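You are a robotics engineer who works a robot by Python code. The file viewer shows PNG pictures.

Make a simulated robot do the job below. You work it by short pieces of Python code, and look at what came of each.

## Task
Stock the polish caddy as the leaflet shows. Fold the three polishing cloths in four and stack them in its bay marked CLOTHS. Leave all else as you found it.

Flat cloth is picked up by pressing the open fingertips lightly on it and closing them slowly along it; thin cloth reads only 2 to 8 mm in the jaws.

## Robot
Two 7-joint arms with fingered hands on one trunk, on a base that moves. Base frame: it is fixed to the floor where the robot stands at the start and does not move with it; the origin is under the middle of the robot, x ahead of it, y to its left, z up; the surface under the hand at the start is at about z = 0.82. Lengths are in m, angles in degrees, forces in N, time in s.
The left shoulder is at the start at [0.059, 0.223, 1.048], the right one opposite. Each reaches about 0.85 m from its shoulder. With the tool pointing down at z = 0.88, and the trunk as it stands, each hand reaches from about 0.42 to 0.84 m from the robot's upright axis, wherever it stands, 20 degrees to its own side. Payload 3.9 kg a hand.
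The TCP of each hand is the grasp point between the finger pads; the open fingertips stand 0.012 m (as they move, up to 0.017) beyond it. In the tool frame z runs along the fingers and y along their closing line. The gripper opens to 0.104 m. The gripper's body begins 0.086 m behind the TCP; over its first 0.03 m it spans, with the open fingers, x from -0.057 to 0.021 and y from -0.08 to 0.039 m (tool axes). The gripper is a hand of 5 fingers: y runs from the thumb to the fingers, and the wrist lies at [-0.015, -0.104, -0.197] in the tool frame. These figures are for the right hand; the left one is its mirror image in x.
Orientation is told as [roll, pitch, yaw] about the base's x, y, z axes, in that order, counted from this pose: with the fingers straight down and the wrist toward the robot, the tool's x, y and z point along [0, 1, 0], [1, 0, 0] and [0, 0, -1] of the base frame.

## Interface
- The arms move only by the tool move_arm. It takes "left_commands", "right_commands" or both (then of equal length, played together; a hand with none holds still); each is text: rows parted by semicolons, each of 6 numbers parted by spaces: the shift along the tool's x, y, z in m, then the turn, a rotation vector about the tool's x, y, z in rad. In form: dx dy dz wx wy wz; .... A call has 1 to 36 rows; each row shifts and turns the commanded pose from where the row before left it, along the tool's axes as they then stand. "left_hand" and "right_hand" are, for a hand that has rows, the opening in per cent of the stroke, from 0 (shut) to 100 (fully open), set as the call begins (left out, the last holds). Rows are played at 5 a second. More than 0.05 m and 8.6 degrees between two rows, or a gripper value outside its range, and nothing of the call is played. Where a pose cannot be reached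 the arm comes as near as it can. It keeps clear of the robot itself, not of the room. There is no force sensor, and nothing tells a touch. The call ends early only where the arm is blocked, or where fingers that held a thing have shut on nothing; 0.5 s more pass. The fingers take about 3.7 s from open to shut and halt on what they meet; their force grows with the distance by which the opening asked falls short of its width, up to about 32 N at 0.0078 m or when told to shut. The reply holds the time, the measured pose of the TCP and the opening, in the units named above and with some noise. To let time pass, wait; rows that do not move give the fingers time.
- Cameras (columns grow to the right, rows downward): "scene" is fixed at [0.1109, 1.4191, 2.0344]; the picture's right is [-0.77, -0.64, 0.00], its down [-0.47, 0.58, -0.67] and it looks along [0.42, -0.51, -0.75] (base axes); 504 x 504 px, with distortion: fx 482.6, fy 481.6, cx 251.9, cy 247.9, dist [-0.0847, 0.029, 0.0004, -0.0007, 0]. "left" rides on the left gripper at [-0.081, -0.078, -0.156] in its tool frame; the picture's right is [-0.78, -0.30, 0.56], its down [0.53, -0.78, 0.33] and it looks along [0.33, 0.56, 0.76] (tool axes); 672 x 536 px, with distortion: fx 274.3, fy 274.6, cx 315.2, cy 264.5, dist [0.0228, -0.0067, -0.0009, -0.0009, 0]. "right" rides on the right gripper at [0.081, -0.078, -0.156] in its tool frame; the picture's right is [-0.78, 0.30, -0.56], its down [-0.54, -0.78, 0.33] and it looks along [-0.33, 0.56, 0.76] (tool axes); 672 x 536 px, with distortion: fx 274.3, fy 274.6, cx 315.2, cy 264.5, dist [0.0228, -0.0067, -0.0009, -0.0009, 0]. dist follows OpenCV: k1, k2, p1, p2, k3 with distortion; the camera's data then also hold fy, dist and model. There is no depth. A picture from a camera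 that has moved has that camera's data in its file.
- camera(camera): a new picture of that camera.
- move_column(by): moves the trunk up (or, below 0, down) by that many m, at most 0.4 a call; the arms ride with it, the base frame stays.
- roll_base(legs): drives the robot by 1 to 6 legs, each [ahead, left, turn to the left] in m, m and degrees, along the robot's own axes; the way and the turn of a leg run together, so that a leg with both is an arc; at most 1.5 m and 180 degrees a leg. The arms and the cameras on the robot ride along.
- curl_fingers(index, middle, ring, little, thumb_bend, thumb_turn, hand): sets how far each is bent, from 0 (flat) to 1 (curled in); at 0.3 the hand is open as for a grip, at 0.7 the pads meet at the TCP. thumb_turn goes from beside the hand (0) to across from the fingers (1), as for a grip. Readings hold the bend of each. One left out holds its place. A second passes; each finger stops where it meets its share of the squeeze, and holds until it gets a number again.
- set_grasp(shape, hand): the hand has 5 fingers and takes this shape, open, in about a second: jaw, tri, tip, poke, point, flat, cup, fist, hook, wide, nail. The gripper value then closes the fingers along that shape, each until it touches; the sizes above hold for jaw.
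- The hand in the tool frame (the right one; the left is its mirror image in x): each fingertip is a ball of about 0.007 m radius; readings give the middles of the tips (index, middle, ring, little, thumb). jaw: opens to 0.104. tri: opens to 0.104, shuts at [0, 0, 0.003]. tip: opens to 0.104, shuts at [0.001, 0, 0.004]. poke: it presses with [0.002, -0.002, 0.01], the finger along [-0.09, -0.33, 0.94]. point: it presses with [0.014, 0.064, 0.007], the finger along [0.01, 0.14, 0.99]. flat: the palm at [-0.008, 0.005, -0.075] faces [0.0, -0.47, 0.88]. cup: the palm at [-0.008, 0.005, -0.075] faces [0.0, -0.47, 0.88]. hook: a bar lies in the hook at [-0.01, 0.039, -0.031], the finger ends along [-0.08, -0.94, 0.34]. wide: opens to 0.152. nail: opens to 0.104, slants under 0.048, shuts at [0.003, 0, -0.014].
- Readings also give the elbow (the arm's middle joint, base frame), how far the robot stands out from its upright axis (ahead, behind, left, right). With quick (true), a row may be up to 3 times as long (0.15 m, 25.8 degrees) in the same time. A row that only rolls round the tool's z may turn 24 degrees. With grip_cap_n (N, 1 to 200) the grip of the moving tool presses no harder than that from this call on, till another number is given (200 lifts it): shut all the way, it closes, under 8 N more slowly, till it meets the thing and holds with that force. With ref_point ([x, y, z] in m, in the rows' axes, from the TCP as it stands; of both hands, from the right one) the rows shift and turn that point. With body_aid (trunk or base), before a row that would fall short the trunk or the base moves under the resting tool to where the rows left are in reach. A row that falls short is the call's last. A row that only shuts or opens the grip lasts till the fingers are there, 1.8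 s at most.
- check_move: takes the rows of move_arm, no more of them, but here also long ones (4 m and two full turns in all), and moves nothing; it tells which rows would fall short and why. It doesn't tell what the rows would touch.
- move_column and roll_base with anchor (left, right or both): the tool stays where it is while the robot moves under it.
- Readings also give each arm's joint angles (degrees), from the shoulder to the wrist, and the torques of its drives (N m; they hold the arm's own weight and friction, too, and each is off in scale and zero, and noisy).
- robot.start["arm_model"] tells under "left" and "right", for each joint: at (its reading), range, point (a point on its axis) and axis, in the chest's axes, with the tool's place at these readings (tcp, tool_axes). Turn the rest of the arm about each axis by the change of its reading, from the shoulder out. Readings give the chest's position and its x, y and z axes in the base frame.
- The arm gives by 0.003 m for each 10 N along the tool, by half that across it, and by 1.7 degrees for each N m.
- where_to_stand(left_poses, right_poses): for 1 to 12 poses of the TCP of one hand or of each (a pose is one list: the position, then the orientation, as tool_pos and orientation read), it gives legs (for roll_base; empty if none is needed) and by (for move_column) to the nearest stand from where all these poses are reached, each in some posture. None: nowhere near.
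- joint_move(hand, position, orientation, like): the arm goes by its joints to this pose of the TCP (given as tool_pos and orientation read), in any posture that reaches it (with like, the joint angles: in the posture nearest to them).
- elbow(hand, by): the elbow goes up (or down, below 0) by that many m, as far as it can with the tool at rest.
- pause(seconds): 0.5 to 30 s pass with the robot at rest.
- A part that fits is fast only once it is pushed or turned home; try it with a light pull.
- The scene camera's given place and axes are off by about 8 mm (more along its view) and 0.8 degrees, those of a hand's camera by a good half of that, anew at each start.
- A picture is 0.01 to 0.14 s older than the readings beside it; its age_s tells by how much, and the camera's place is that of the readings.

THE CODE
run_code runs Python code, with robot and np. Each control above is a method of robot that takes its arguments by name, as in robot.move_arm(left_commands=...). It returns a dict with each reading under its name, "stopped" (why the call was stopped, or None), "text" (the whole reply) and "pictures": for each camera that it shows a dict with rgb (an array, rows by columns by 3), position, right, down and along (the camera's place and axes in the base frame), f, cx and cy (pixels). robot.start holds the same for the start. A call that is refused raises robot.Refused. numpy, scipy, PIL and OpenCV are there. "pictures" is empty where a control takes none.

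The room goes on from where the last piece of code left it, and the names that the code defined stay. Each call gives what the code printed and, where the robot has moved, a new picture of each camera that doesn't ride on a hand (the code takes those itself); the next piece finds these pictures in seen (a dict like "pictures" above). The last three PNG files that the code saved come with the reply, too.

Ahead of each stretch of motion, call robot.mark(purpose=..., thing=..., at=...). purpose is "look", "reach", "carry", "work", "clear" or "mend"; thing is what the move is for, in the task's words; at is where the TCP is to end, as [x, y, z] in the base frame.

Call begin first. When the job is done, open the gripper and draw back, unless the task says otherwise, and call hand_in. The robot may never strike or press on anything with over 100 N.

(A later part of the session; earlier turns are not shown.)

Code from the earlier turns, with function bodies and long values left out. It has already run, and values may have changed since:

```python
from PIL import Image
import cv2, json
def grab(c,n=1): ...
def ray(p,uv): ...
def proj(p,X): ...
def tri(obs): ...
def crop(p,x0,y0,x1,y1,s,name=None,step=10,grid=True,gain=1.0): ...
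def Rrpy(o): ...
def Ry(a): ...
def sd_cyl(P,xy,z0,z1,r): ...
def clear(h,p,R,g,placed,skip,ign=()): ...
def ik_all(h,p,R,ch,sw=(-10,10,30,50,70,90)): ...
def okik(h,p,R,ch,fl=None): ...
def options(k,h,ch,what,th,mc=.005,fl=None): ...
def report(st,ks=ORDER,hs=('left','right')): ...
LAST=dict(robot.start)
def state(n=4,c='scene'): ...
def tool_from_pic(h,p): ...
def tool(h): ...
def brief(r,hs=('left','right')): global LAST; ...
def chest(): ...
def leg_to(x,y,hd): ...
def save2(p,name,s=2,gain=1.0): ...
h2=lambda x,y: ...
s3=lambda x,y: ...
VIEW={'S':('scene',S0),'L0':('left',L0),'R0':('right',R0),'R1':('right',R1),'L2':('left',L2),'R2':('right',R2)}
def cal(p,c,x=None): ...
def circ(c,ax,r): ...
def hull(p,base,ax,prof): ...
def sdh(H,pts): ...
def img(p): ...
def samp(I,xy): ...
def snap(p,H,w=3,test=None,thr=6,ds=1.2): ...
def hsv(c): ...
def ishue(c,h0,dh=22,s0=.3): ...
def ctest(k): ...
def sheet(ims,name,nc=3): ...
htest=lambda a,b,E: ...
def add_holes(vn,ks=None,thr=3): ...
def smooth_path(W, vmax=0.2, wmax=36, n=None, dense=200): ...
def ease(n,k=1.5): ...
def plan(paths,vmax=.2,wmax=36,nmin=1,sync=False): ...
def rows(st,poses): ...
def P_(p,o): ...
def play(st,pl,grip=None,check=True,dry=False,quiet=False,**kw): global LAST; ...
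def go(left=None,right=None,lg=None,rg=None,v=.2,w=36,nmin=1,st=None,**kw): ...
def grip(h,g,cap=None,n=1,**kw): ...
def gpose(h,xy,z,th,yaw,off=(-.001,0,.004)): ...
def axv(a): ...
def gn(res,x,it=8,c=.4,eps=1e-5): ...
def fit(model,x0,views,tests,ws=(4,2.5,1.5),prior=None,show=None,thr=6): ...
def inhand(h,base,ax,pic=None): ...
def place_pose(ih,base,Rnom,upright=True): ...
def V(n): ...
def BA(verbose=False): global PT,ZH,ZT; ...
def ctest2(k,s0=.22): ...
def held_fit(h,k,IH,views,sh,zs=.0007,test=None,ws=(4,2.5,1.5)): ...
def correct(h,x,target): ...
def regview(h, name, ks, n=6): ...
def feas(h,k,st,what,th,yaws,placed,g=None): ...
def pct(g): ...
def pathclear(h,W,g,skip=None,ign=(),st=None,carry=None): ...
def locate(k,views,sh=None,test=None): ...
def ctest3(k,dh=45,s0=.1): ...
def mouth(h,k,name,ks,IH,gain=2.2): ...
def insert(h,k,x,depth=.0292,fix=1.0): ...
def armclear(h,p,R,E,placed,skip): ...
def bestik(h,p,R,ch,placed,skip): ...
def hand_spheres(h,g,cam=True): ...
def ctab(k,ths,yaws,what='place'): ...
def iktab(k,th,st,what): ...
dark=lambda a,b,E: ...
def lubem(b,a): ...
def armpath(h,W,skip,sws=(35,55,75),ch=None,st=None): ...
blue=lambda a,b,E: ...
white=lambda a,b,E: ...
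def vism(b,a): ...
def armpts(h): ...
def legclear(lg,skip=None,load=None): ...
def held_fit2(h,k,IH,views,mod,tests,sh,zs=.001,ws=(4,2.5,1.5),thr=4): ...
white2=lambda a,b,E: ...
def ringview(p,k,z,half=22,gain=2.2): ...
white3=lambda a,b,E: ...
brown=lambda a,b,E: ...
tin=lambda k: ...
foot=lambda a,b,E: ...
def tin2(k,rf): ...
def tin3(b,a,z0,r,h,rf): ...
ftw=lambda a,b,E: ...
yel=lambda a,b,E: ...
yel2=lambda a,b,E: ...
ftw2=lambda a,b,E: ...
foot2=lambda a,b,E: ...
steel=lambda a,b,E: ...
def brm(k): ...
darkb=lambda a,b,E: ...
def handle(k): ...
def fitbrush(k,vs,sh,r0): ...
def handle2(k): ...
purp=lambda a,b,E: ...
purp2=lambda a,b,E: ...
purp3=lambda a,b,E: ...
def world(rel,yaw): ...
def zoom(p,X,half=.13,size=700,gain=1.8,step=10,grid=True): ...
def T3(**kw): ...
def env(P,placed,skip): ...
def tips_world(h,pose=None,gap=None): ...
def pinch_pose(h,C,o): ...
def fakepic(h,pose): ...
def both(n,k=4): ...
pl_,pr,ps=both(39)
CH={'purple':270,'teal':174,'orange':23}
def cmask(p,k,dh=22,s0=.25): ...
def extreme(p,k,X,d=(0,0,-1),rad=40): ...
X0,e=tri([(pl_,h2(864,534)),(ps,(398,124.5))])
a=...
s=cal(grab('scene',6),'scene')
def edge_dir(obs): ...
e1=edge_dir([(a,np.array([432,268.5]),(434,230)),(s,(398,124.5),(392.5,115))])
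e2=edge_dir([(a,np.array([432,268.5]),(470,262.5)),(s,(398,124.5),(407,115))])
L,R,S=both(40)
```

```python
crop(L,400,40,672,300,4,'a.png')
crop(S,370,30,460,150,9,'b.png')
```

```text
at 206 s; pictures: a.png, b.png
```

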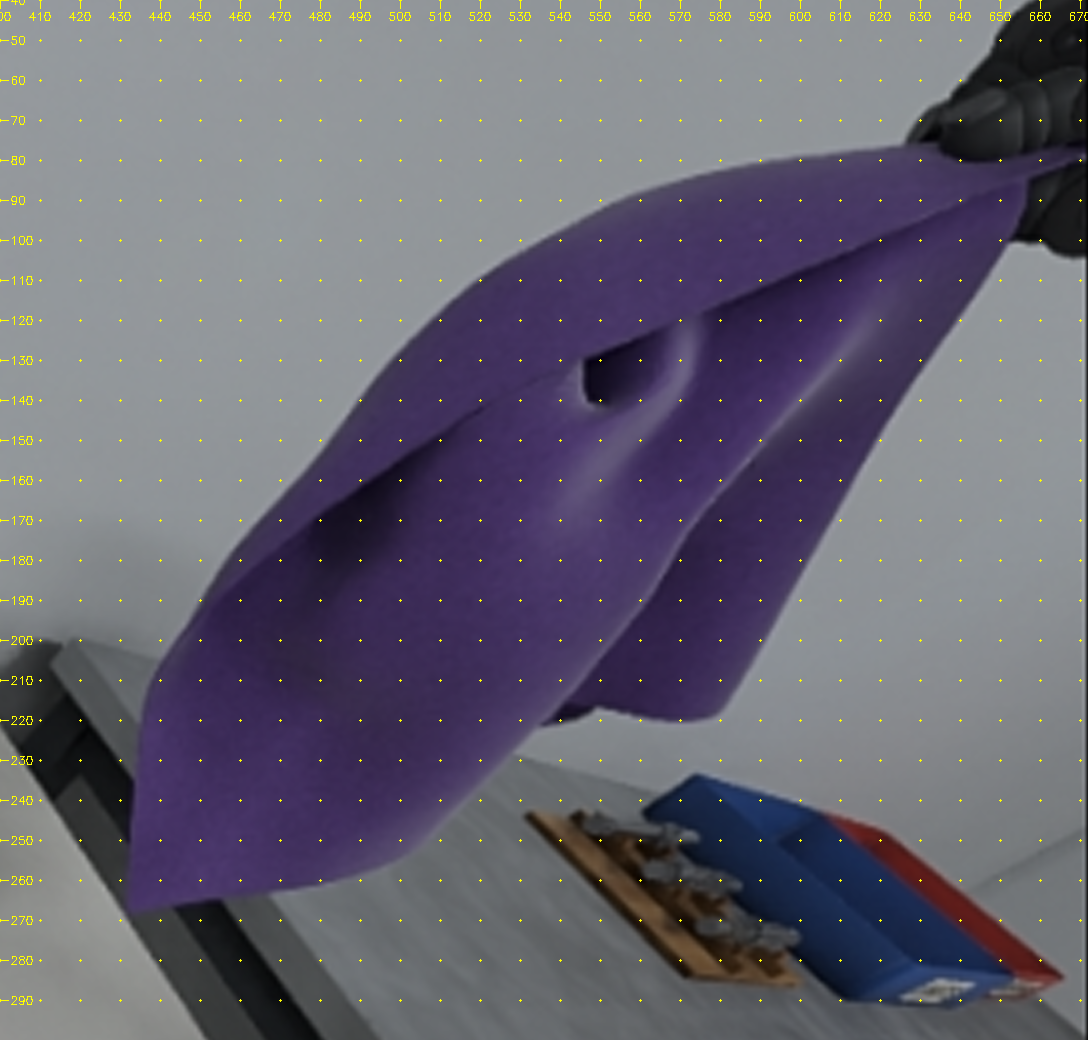

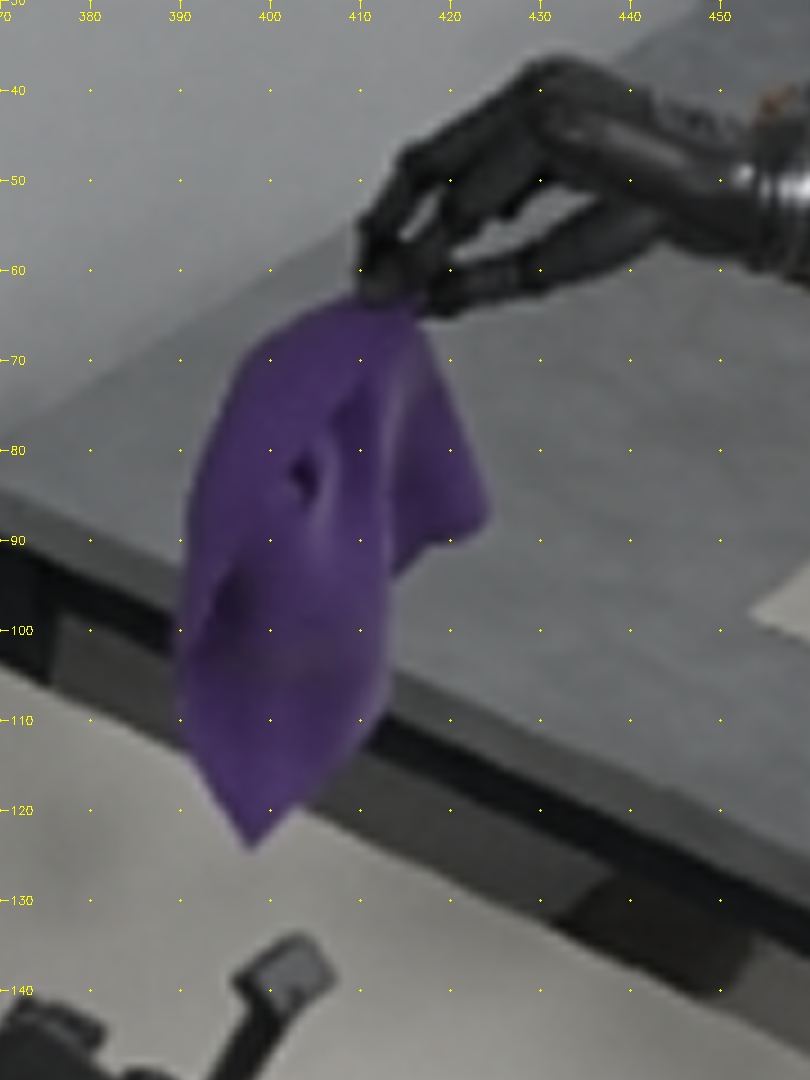

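```python
ch=chest()
for z in (1.0,1.05,1.1):
  for yaw in (-20,0,15,30,45):
    print(z,yaw,[ (r,round(okik('left',np.array([.62,-.085,z]),Rrpy([r,0,yaw]),ch,0))) for r in (-70,-90,-105,-120,-135)])
for z in (1.22,1.27,1.32):
    print('R',z,[(y,round(okik('right',np.array([.67,-.10,z]),Rrpy([0,-50,y]),ch,0))) for y in (-30,0,30,60,85,100,120)])
print([ (j['range']) for j in robot.start['arm_model']['left']['joints']] if 'joints' in robot.start['arm_model']['left'] else robot.start['arm_model']['left'])
```

```text
1.0 -20 [(-70, 30), (-90, 30), (-105, 30), (-120, 30), (-135, 30)]
1.0 0 [(-70, 21), (-90, 2), (-105, 25), (-120, 30), (-135, -99)]
1.0 15 [(-70, 13), (-90, -5), (-105, 18), (-120, 25), (-135, -99)]
1.0 30 [(-70, 10), (-90, -8), (-105, 8), (-120, 23), (-135, -99)]
1.0 45 [(-70, 8), (-90, -7), (-105, 2), (-120, 14), (-135, -99)]
1.05 -20 [(-70, 30), (-90, 30), (-105, 30), (-120, 30), (-135, 30)]
1.05 0 [(-70, 22), (-90, 21), (-105, 22), (-120, 26), (-135, 30)]
1.05 15 [(-70, 14), (-90, 13), (-105, 13), (-120, 21), (-135, 28)]
1.05 30 [(-70, 12), (-90, -5), (-105, 4), (-120, 19), (-135, 27)]
1.05 45 [(-70, 9), (-90, -3), (-105, -2), (-120, 9), (-135, 12)]
1.1 -20 [(-70, 30), (-90, 30), (-105, 30), (-120, 30), (-135, 30)]
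1.1 0 [(-70, 25), (-90, 21), (-105, 21), (-120, 23), (-135, 27)]
1.1 15 [(-70, 17), (-90, 13), (-105, 9), (-120, 18), (-135, 24)]
1.1 30 [(-70, 14), (-90, 10), (-105, 1), (-120, 15), (-135, 25)]
1.1 45 [(-70, 8), (-90, 12), (-105, -6), (-120, 5), (-135, 13)]
R 1.22 [(-30, 4), (0, 23), (30, 30), (60, 30), (85, 30), (100, 21), (120, -99)]
R 1.27 [(-30, 2), (0, 24), (30, 30), (60, 30), (85, 30), (100, -99), (120, -99)]
R 1.32 [(-30, 3), (0, 25), (30, 30), (60, 30), (85, 30), (100, -99), (120, -99)]
{'at': [64.18, 95.8, -15.54, 85.67, 95.29, -92.32, -5.9], 'range': [[-66.0, 170.0], [-23.0, 147.0], [-147.0, 147.0], [2.0, 144.0], [-164.0, 164.0], [-115.0, 115.0], [-172.0, 172.0]], 'point': [[0.0385, 0.1519, 0.0007], [0.0385, 0.2214, 0.0008], [0.0295, 0.3192, 0.0052], [0.0218, 0.5479, 0.0307], [0.0819, 0.5774, 0.1034], [0.2155, 0.5982, 0.2583], [0.2556, 0.5984, 0.2207]], 'axis': [[0.0003, -1.0, -0.0015], [0.4344, -0.0012, 0.9007], [0.0912, -0.9948, -0.0454], [0.747, 0.0985, -0.6575], [-0.6498, -0.1011, -0.7533], [0.0712, -0.9949, 0.072], [-0.7298, -0.0027, 0.6836]], 'slides': [False, False, False, False, False, False, False], 'tcp': [0.3522, 0.5839, 0.0818], 'tool_axes': [[-0.0009, 1.0, 0.003], [0.9852, 0.0003, 0.1715], [0.1715, 0.0032, -0.9852]]}
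at 206 s; pictures: none, as the robot has not moved
```

```python
D0=T3(L40=(432,268),S40=(398,124.5))
rp0,rR0=tool('right')
rp=np.array([.67,-.10,1.30]);rR=Rrpy([0,-50,80])
D1=rp+rR@rR0.T@(np.array([.66,-.145,.955])-rp0);print(D1)
oL=[-120,0,-18];RL=Rrpy(oL)
pL=D1+[0,0,.015]-RL[:,2]*.085;print(pL)
Wl=[(pL,oL)]
pathclear('left',Wl,.07);armpath('left',Wl,None,sws=(20,35,55,75))
go(left=Wl,right=[(rp,rR)],dry=True,w=30);
```

```text
[ 0.6577 -0.1364  0.959 ] [[0.8, 0.3], [-0.3, 0.1]]
[ 0.6247 -0.0859  1.0648]
[ 0.6474 -0.0159  1.0373]
hand 45 mm to caddy at 18/22
arm {20: (-81, 22), 35: (-59, 22), 55: (-43, -5), 75: (3, -14)}
in reach, rows 12
at 206 s; pictures: scene
```

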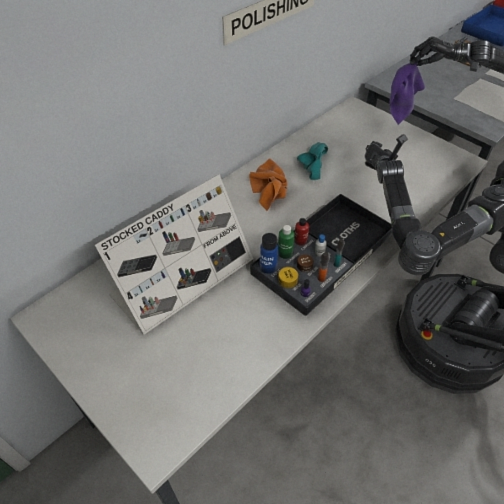

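```python
robot.mark(purpose='carry',thing='purple polishing cloth',at=[.68,-.188,1.31])
r=robot.move_column(by=0.12);brief(r);print(r['chest axes'],r['trunk travel left (down, up)'])
L,R,S=both(41)
Image.fromarray(L['rgb']).save('a.png')
```

```text
t 207.7 stopped: None base [0.105, -0.0507, -5.0] chest [0.0899, -0.0466, 1.178]
  left [0.6005 0.0791 1.1054] [-62.1  -0.1  -3. ] gap 0.0491 q [52.4, 67.7, -40.7, 115.9, 92.0, -38.8, 62.0] el [0.288, 0.458, 1.102]
  right [ 0.6801 -0.1887  1.3101] [ -0.6 -50.1  30.3] gap 0.0 q [85.5, 39.4, -45.6, 101.6, 57.3, -49.4, 26.2] el [0.352, -0.492, 1.161]
[[0.9955, -0.0872, -0.0382], [0.0872, 0.9962, -0.0006], [0.0381, -0.0027, 0.9993]] [-0.294, 0.098]
at 208 s; pictures: scene, a.png
```

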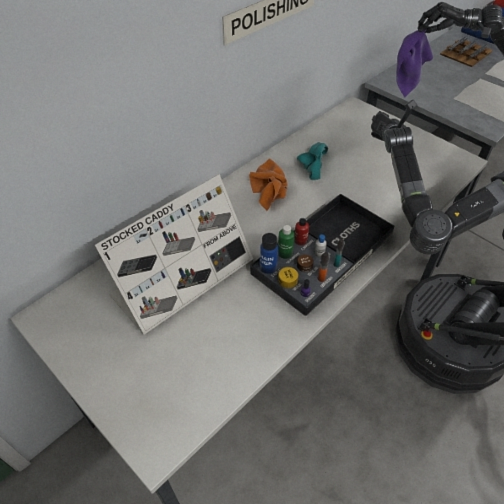

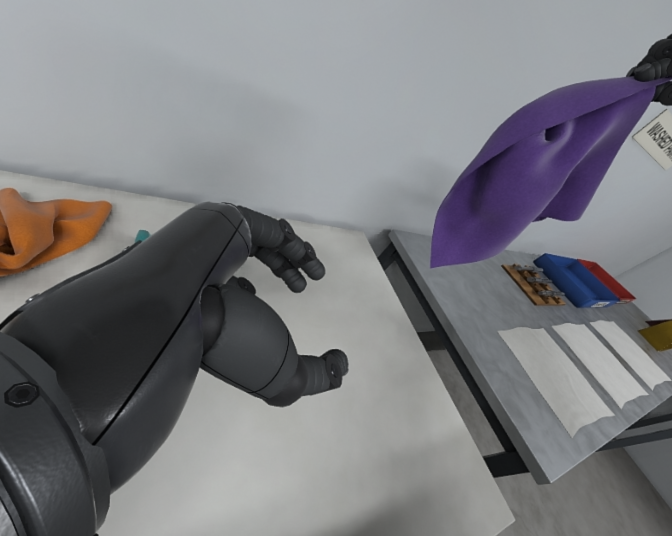

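```python
ch=chest()
D0=T3(L41=(431,267),S41=tuple(extreme(S,'purple',np.array([.66,-.145,1.075]))))
rp0,rR0=tool('right')
rp=np.array([.65,-.10,1.36]);rR=Rrpy([0,-50,80])
D1=rp+rR@rR0.T@(np.array([.659,-.142,1.077])-rp0);print(D1)
oL=[-120,0,-18];RL=Rrpy(oL)
pL=D1+[0,0,.015]-RL[:,2]*.085;print(pL)
Wl=[(pL,oL)]
pathclear('left',Wl,.07);armpath('left',Wl,None,sws=(20,35,55,75))
print(okik('right',rp,rR,ch,0))
for s in ik_all('left',pL,RL,ch):
    if s['fl']==0: print(s['sw'],s['q'].round(),s['E'],round(s['mg']))
go(left=Wl,right=[(rp,rR)],dry=True,w=30);
```

```text
[ 0.6469 -0.1052  1.0958] [[0.5, 0.1], [-0.2, 0.1]]
[ 0.599  -0.0864  1.1274]
[ 0.6218 -0.0164  1.0999]
hand 98 mm to caddy at 21/22
arm {20: (28, 29), 35: (28, 24), 55: (53, -9), 75: (78, -14)}
30
-10 [ 25.  -5.  12.  92.  97. -68.  36.] [0.2913 0.1345 0.8846] 18
10 [ 24.   9.  -3.  92. 113. -53.  32.] [0.2913 0.2084 0.8848] 32
30 [ 27.  23. -18.  92. 134. -41.  21.] [0.3015 0.2777 0.9081] 30
50 [ 34.  35. -36.  92. 164. -33.  -0.] [0.3207 0.3342 0.9517] 0
70 [  47.   44.  -59.   92. -160.  -34.  -27.] [0.3465 0.3709 1.0103] 4
90 [  66.   49.  -87.   92. -131.  -42.  -47.] [0.3759 0.3836 1.0768] 33
in reach, rows 12
at 208 s; pictures: scene
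```

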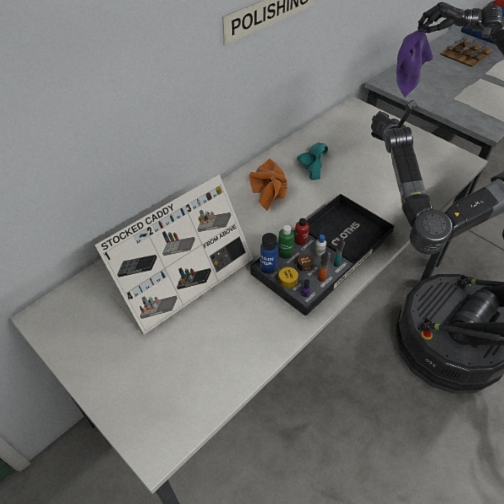

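```python
robot.mark(purpose='reach',thing='corner of the purple polishing cloth',at=[float(v) for v in D1])
go(left=Wl,right=[(rp,rR)],lg=pct(.07),w=30)
import time
L,R,S=both(42)
save2(L,'a.png',1.5);crop(S,340,0,504,200,5,'b.png')
print(proj(L,D1),proj(S,D1))
```

```text
t 212.0 stopped: None base [0.105, -0.0507, -5.0] chest [0.0903, -0.0471, 1.178]
  left [ 0.6213 -0.0164  1.0999] [-119.7   -0.   -18.2] gap 0.0665 q [26.9, 23.7, -19.2, 93.1, 135.0, -39.7, 20.3] el [0.302, 0.284, 0.91]
  right [ 0.6487 -0.1012  1.36  ] [  0.6 -50.2  79.5] gap 0.0 q [92.3, 16.6, -32.9, 59.7, 116.4, -71.2, -37.9] el [0.417, -0.383, 1.195]
  NOTE ["left joints allow a turn about the tool's z of: [110.0, -130.0]", "right joints allow a turn about the tool's z of: [160.0, -30.0]"]
[350.8931 336.2636] [416.6815  96.5005]
at 212 s; pictures: scene, a.png, b.png
```

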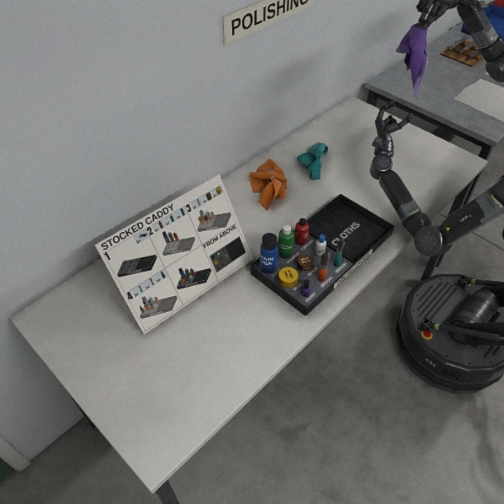

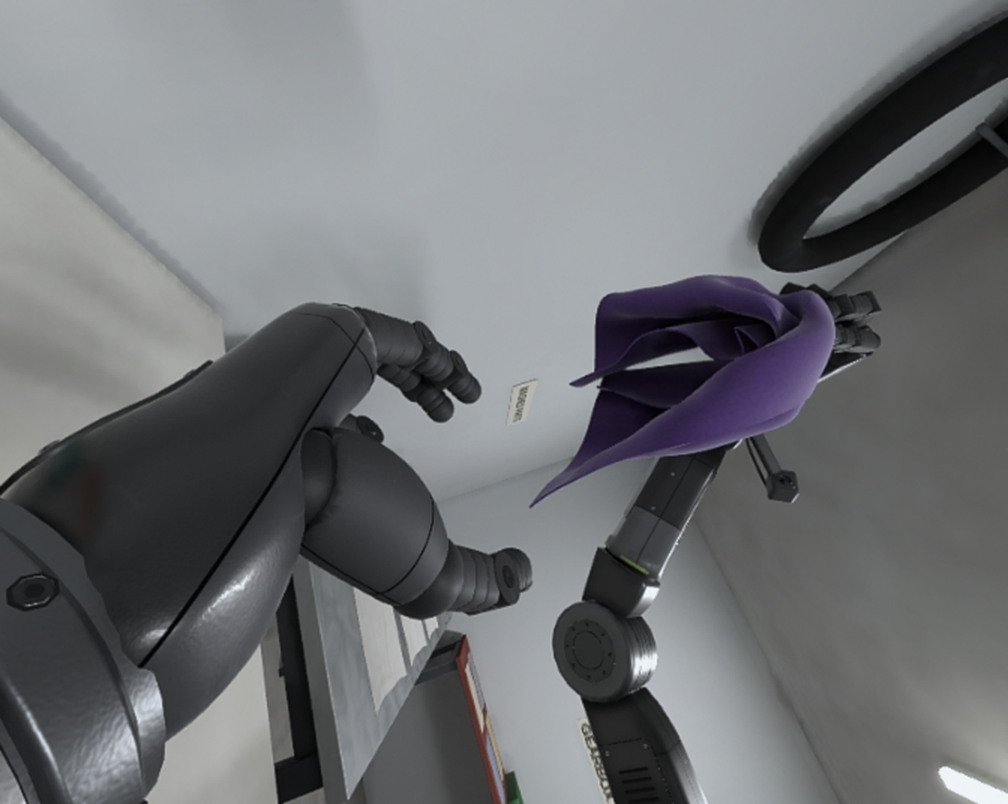

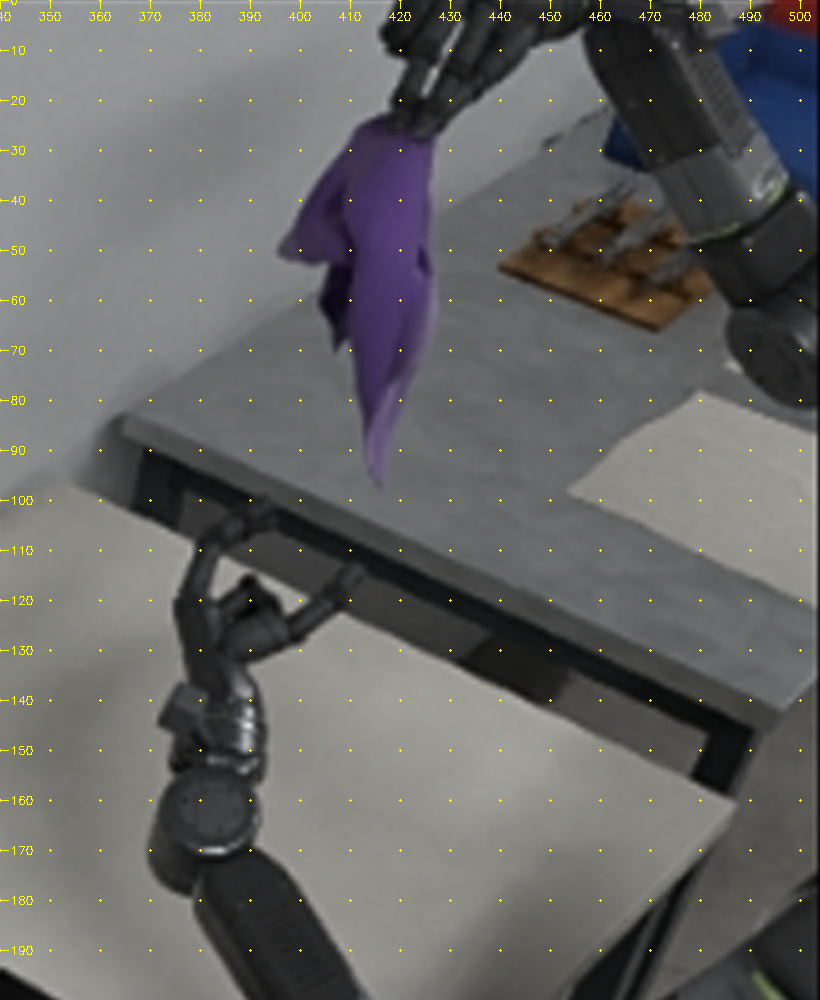

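```python
for i in range(4):
    VIEW['t']=('left',grab('left',1));print(extreme(V('t'),'purple',D1,rad=25),end=' ');time.sleep(.15)
L,R,S=both(43)
uL=extreme(L,'purple',D1,rad=25);uS=extreme(S,'purple',D1,rad=15);print(uL,uS)
D=T3(L43=tuple(uL),S43=tuple(uS))
def moved(p,T0,T1):
    # picture p of an object held at pose T0, re-expressed as if the object were at T1
    Rr=T1[1]@T0[1].T;q=dict(p);q['position']=T1[0]+Rr@(np.array(p['position'])-T0[0])
    for k in('right','down','along'): q[k]=Rr@np.array(p[k])
    return q
L41m=moved(V('L41'),(rp0,rR0),tool('right'))
print(tri([(L,uL),(S,uS),(L41m,np.array([430.5,267.5]))]))
crop(L,300,170,570,400,4,'a.png',gain=1.4)
```

```text
Traceback (most recent call last):
  File "code114", line 2, in <module>
    VIEW['t']=('left',grab('left',1));print(extreme(V('t'),'purple',D1,rad=25),end=' ');time.sleep(.15)
                                            ~~~~~~~^^^^^^^^^^^^^^^^^^^^^^^^^^^
  File "code105", line 7, in extreme
    m=cmask(p,k);c=proj(p,X);dv=proj(p,X+.02*np.array(d))-c;dv/=np.linalg.norm(dv);yy,xx=np.nonzero(m);P=np.c_[xx,yy].astype(float);P=P[np.linalg.norm(P-c,axis=1)<rad];s=P@dv;return P[s>s.max()-.8].mean(0)+dv*.7
                                                                                                                                                                                          ~~~~~^^
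ValueError: zero-size array to reduction operation maximum which has no identity
at 212 s; pictures: none, as the robot has not moved
```

```python
L,R,S=both(43)
print(proj(L,D1),CH,hsv(img(L))[300,430],hsv(img(L))[320,372])
a=crop(L,320,240,440,360,7,None,gain=1.4);b=crop(S,390,65,430,105,21,None,gain=1.2)
sheet([a,b],'a.png',2)
```

```text
[350.8931 336.2636] {'purple': 270, 'teal': 174, 'orange': 23} [262.7907   0.4778   0.2647] [256.5      0.2222   0.3529]
at 212 s; pictures: a.png
```

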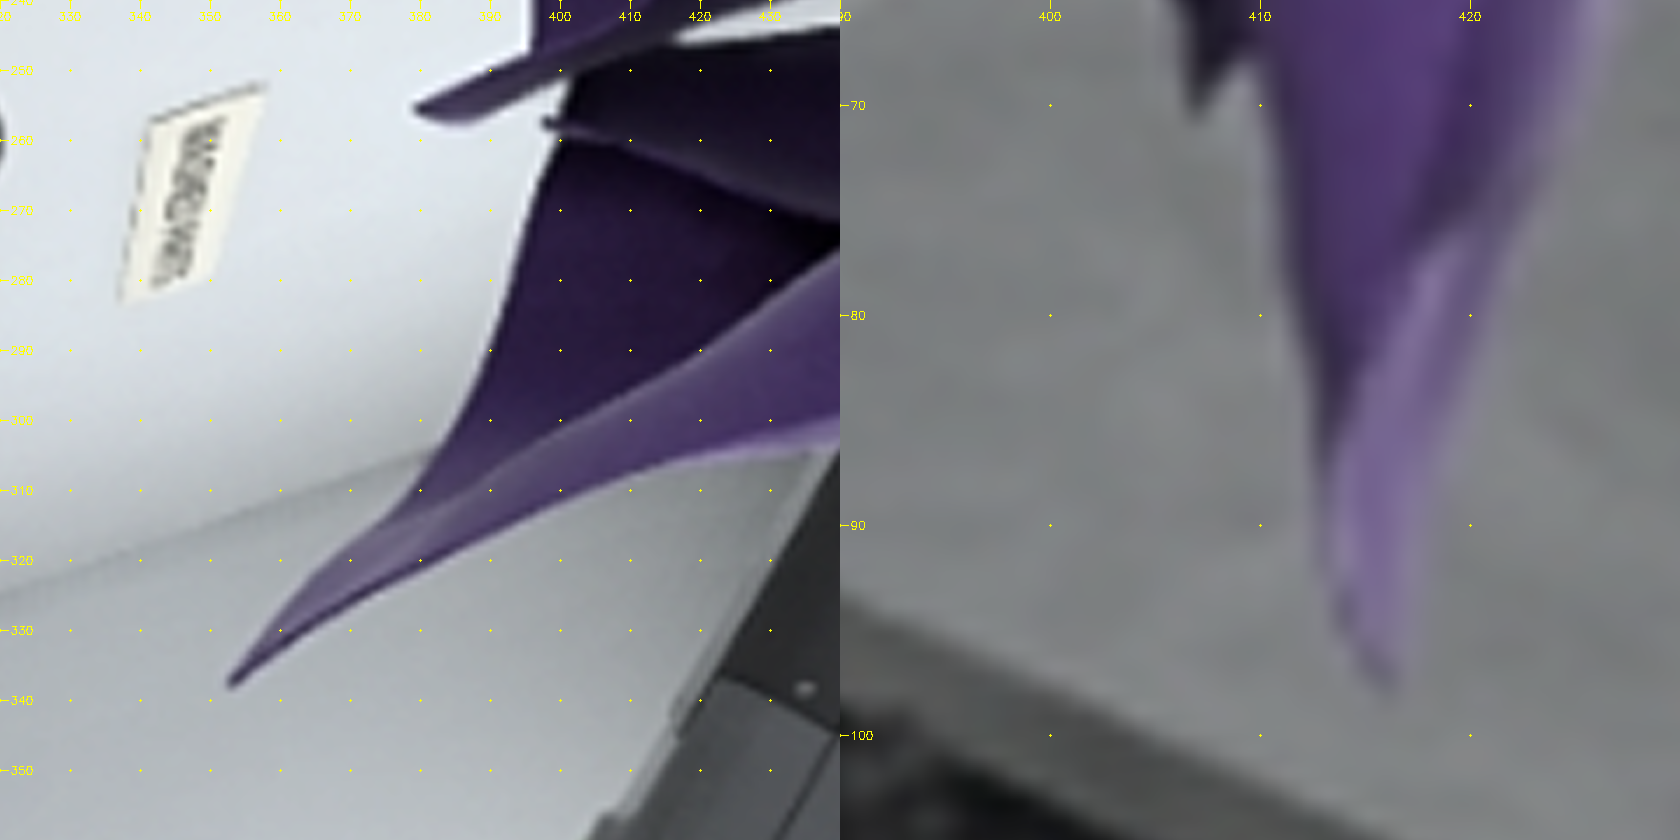

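```python
uL=np.array([352.3,338.]);uS=np.array([416.2,98.3])
D=T3(L43=tuple(uL),S43=tuple(uS))
def moved(p,T0,T1):
    Rr=T1[1]@T0[1].T;q=dict(p);q['position']=T1[0]+Rr@(np.array(p['position'])-T0[0])
    for k in('right','down','along'): q[k]=Rr@np.array(p[k])
    return q
L41m=moved(V('L41'),(rp0,rR0),tool('right'))
print(tri([(L,uL),(S,uS),(L41m,np.array([430.5,267.5]))]))
print(edge_dir([(L,uL,np.array([380,321.])),(L41m,np.array([430.5,267.5]),np.array([433,225.]))]))
print(edge_dir([(L,uL,np.array([372,316.])),(L41m,np.array([430.5,267.5]),np.array([470,262.]))]))
print(L['position'],L41m['position'])
```

```text
[ 0.5966 -0.0766  1.1264] [[-0.1, 1.0], [-0.2, -0.2]]
(array([ 0.5971, -0.0815,  1.1259]), [array([-1.5,  0.8]), array([ 0.3, -0.7]), array([-1.2, -0.4])])
(array([0.1861, 0.6064, 0.7731]), np.float64(89.19790326905856))
(array([ 0.2881, -0.6918,  0.6621]), np.float64(81.78841979432293))
[0.6011 0.169  1.0946] [0.2689 0.0181 1.301 ]
at 212 s; pictures: none, as the robot has not moved
```

```python
D=np.array([.597,-.080,1.126]);dg=np.array([.31,-.055,.95]);dg/=np.linalg.norm(dg)
C=D+.023*dg
pp,RR=pinch_pose('left',C,[-120,0,-6]);print(pp)
go(left=[(pp,RR)],lg=pct(.04),v=.1)
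grip('left',0,cap=20,n=1)
L,R,S=both(44)
a=crop(L,220,180,460,420,4,None,gain=1.4);b=crop(S,380,10,460,130,8,None,gain=1.2)
sheet([a,b],'a.png',2)
```

```text
[ 0.6044 -0.0782  1.1461]
t 214.0 stopped: None base [0.105, -0.0507, -5.0] chest [0.0901, -0.0472, 1.1791]
  left [ 0.6041 -0.0772  1.1464] [-120.     0.2   -5.8] gap 0.0412 q [30.9, 26.9, -34.6, 108.5, 124.2, -6.0, 28.9] el [0.317, 0.295, 0.926]
  NOTE ["left joints allow a turn about the tool's z of: [30.0, -170.0]"]
t 217.0 stopped: None base [0.105, -0.0507, -5.0] chest [0.09, -0.0472, 1.1791]
  left [ 0.6042 -0.0771  1.1462] [-120.     0.2   -5.9] gap 0.0 q [30.9, 26.9, -34.5, 108.5, 124.3, -6.1, 28.9] el [0.316, 0.295, 0.926]
  NOTE ["left joints allow a turn about the tool's z of: [30.0, -170.0]"]
  tips [[-0.0092, 0.0, 0.0033], [0.0085, 0.0013, 0.0036], [0.0247, -0.0069, -0.0609], [0.0359, -0.0072, -0.0664], [0.0005, -0.009, 0.0036]] bend [0.71, 0.71, 0.99, 1.0, 0.7, 1.0]
at 217 s; pictures: scene, a.png
```

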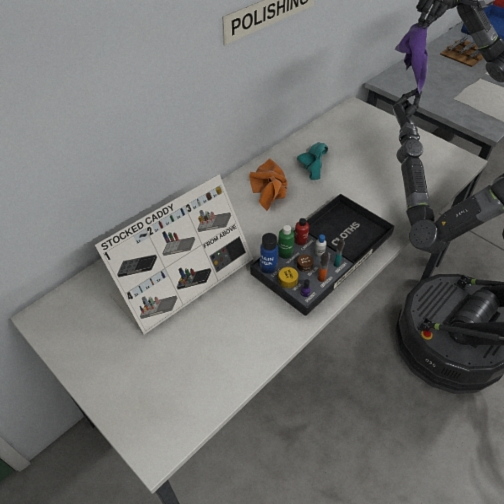

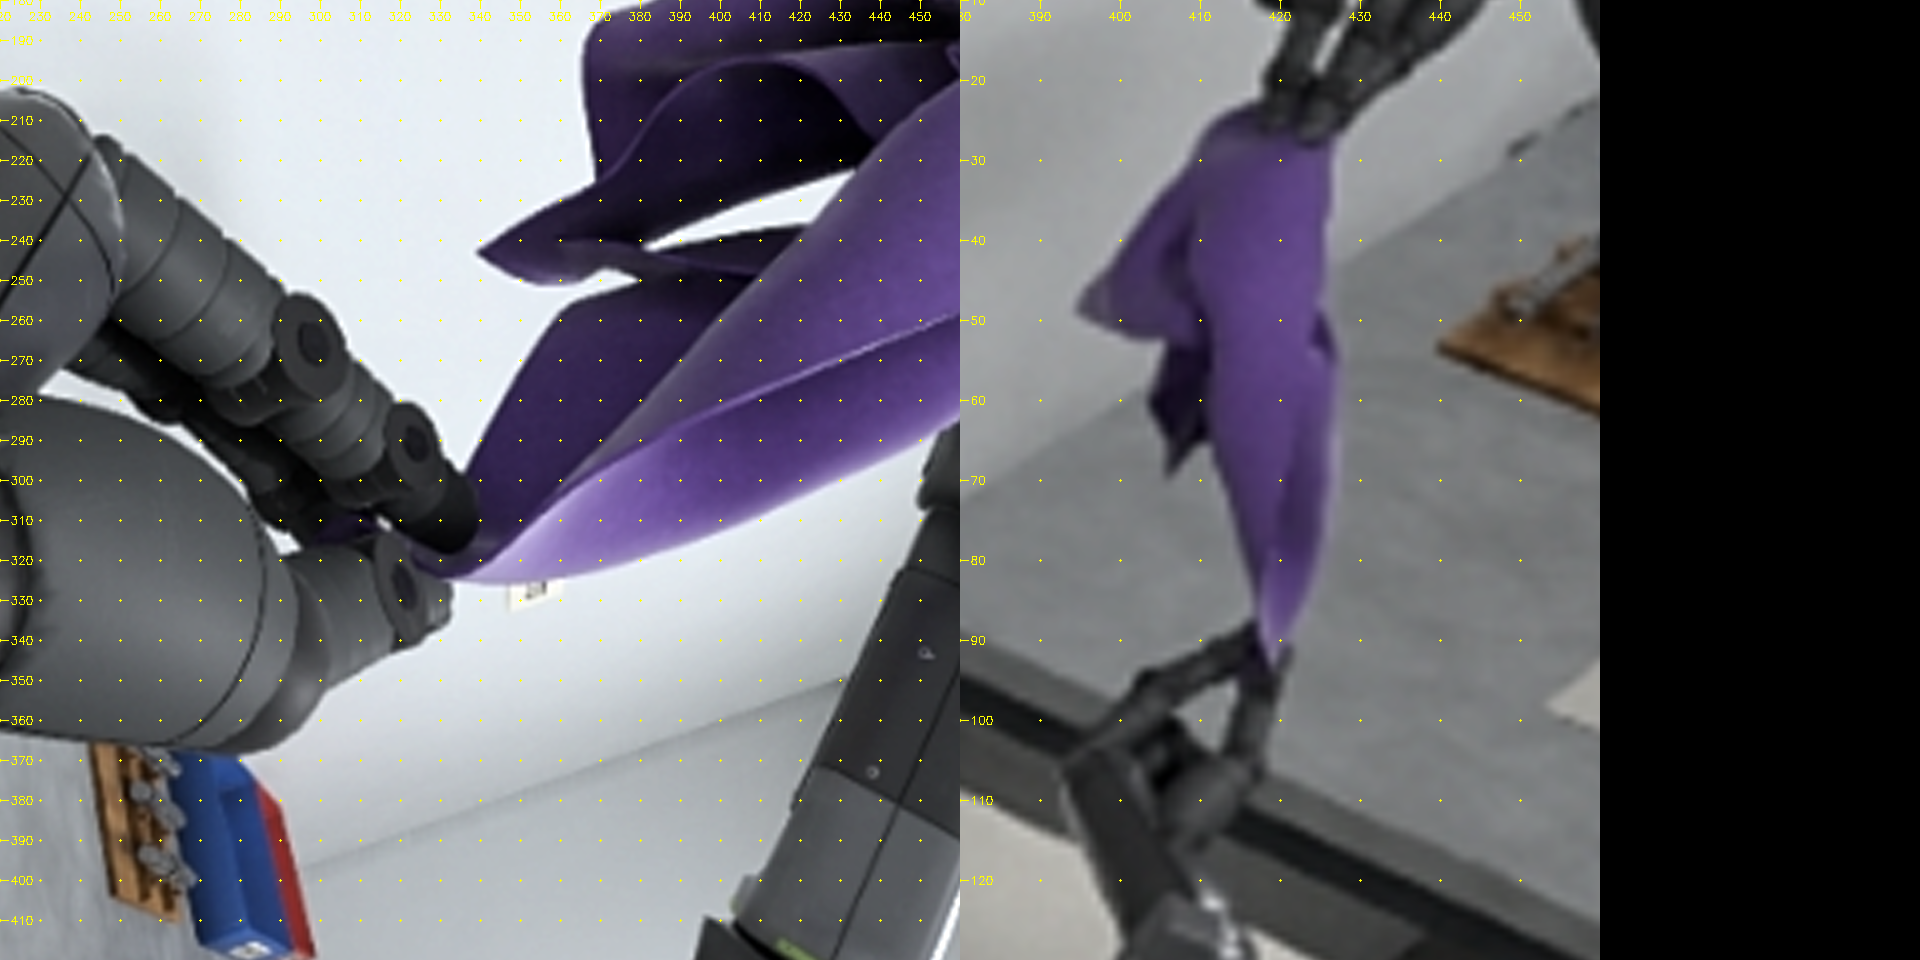

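```python
def duo(left,right,v=.2,w=36,nmin=1,st=None,show=True):
    st=st or {h:tool(h) for h in('left','right')}
    pl=plan({'left':[st['left']]+[P_(*a) for a in left],'right':[st['right']]+[P_(*a) for a in right]},v,w,nmin)
    ds=[];cs=[];ms={'left':[],'right':[]};ch=chest()
    for (a,Ra),(b,Rb) in zip(pl['left'],pl['right']):
        ds.append(np.linalg.norm(a-b));A=hand_spheres('left',.0);B=hand_spheres('right',.0)
        PA=A[:,:3]@Ra.T+a;PB=B[:,:3]@Rb.T+b
        cs.append((np.linalg.norm(PA[:,None]-PB[None],axis=2)-A[:,3][:,None]-B[:,3][None]).min())
        ms['left'].append(round(okik('left',a,Ra,ch,0)));ms['right'].append(round(okik('right',b,Rb,ch,0)))
    if show: print('dist',np.round(np.array(ds)*1000).astype(int).tolist());print('clear',round(min(cs)*1000),'rows',len(ds));print(ms)
    return st,pl
Wl=[((.61,.02,1.165),[-85,-3,-4]),((.62,.075,1.22),[-35,-15,0])]
Wr=[((.64,-.135,1.30),[20,-35,45]),((.62,-.15,1.22),[45,-10,5])]
st,pl=duo(Wl,Wr,w=40)
play(st,pl,dry=True);
```

```text
dist [215, 209, 206, 206, 207, 207, 209, 212, 216, 220, 223, 225, 225]
clear 176 rows 13
{'left': [30, 30, 30, 30, 30, 29, 29, 28, 28, 28, 28, 28, 29], 'right': [30, 30, 30, 30, 30, 30, 30, 30, 30, 30, 30, 30, 30]}
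in reach, rows 13
at 217 s; pictures: scene
```

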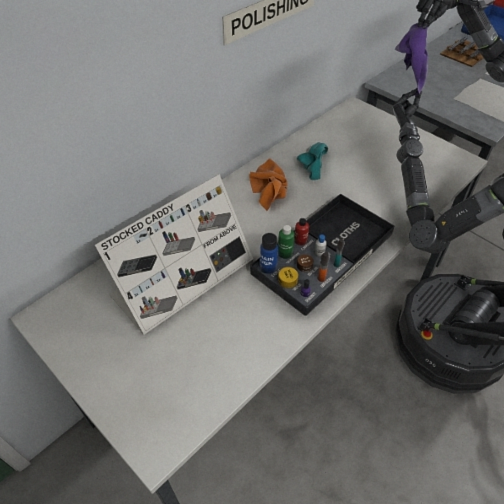

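```python
robot.mark(purpose='work',thing='purple polishing cloth (spread its edge)',at=[.62,.075,1.22])
play(st,pl)
time.sleep(1)
L,R,S=both(45)
save2(L,'a.png',1.5);save2(R,'b.png',1.5);crop(S,330,10,504,190,5,'c.png')
```

```text
t 220.3 stopped: None base [0.105, -0.0507, -5.0] chest [0.0894, -0.047, 1.1787]
  left [0.6202 0.0738 1.2205] [-35.2 -15.2  -0. ] gap 0.0 q [124.3, 63.0, -96.8, 115.7, 79.7, -49.5, 76.1] el [0.313, 0.441, 1.264]
  right [ 0.6217 -0.1497  1.2198] [ 44.7 -10.    5.3] gap 0.0 q [88.1, 43.2, -55.9, 101.5, 84.1, -58.8, 60.2] el [0.339, -0.506, 1.172]
  NOTE ["left joints allow a turn about the tool's z of: [200.0, -150.0]", "right joints allow a turn about the tool's z of: [140.0, -130.0]"]
at 224 s; pictures: scene, a.png, b.png, c.png
```

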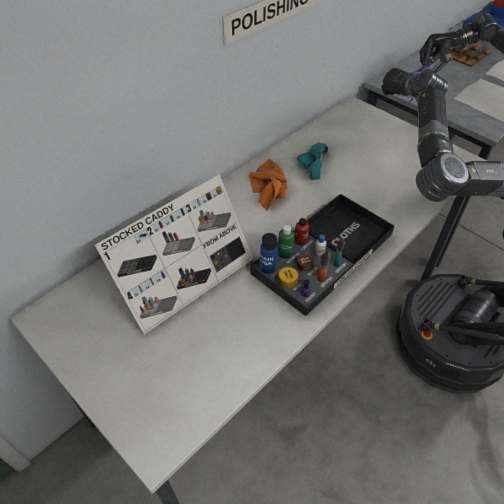

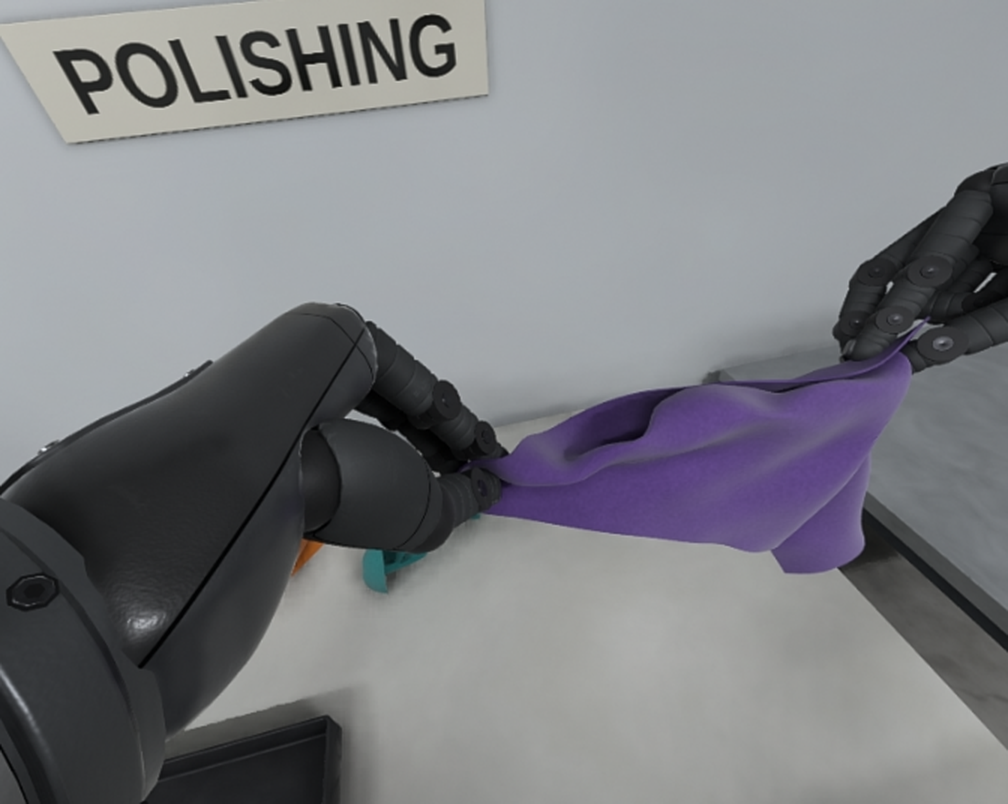

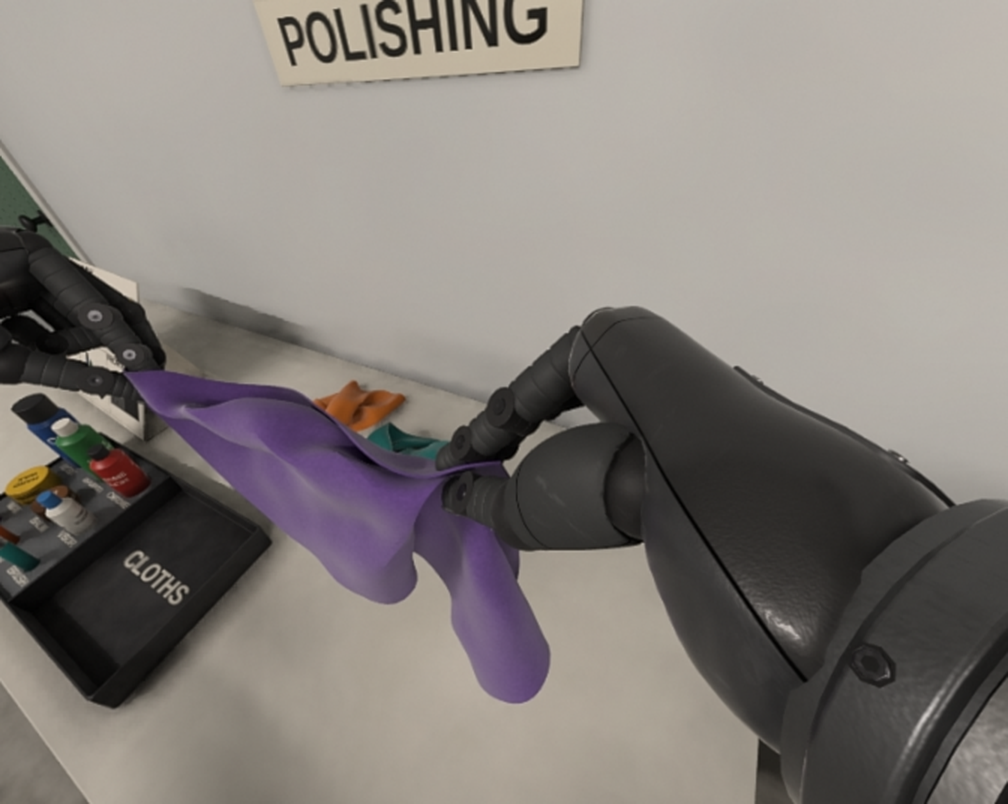

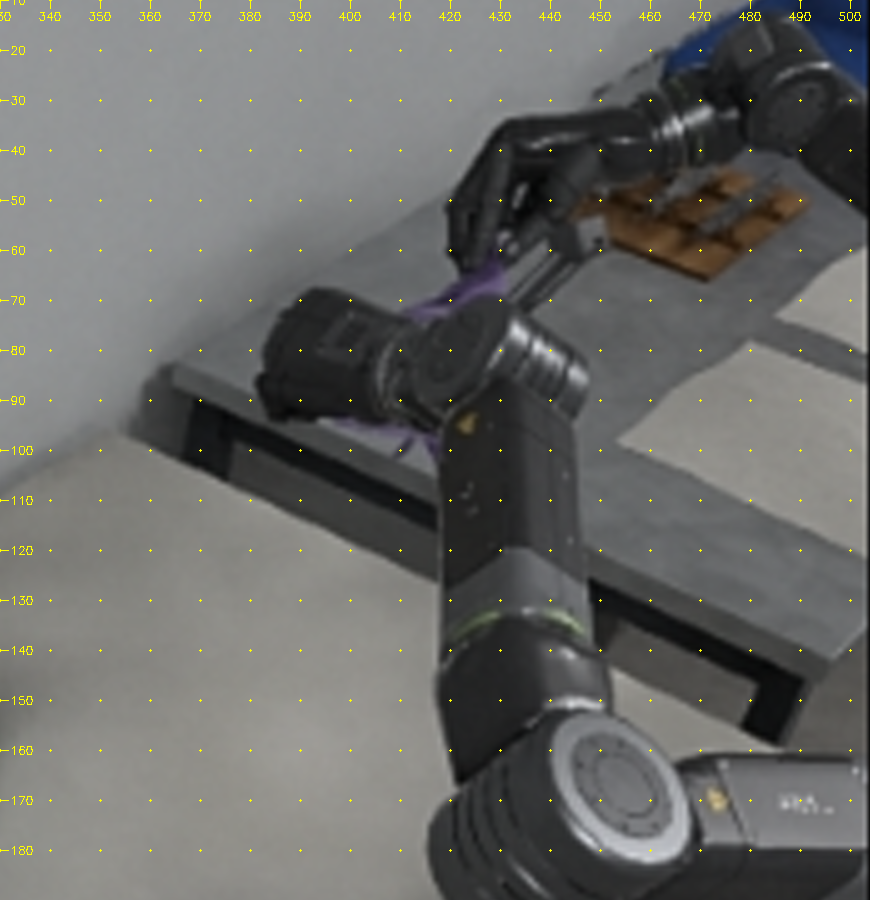

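```python
a=crop(L,520,180,672,400,4.5,None,gain=1.5,grid=False);b=crop(R,220,260,400,480,4.5,None,gain=1.5,grid=False)
sheet([a,b],'a.png',2)
a=crop(L,290,230,520,380,4.2,None,gain=1.5,grid=True);b=crop(R,70,220,300,370,4.2,None,gain=1.5,grid=True)
sheet([a,b],'b.png',2)
```

```text
at 224 s; pictures: a.png, b.png
```

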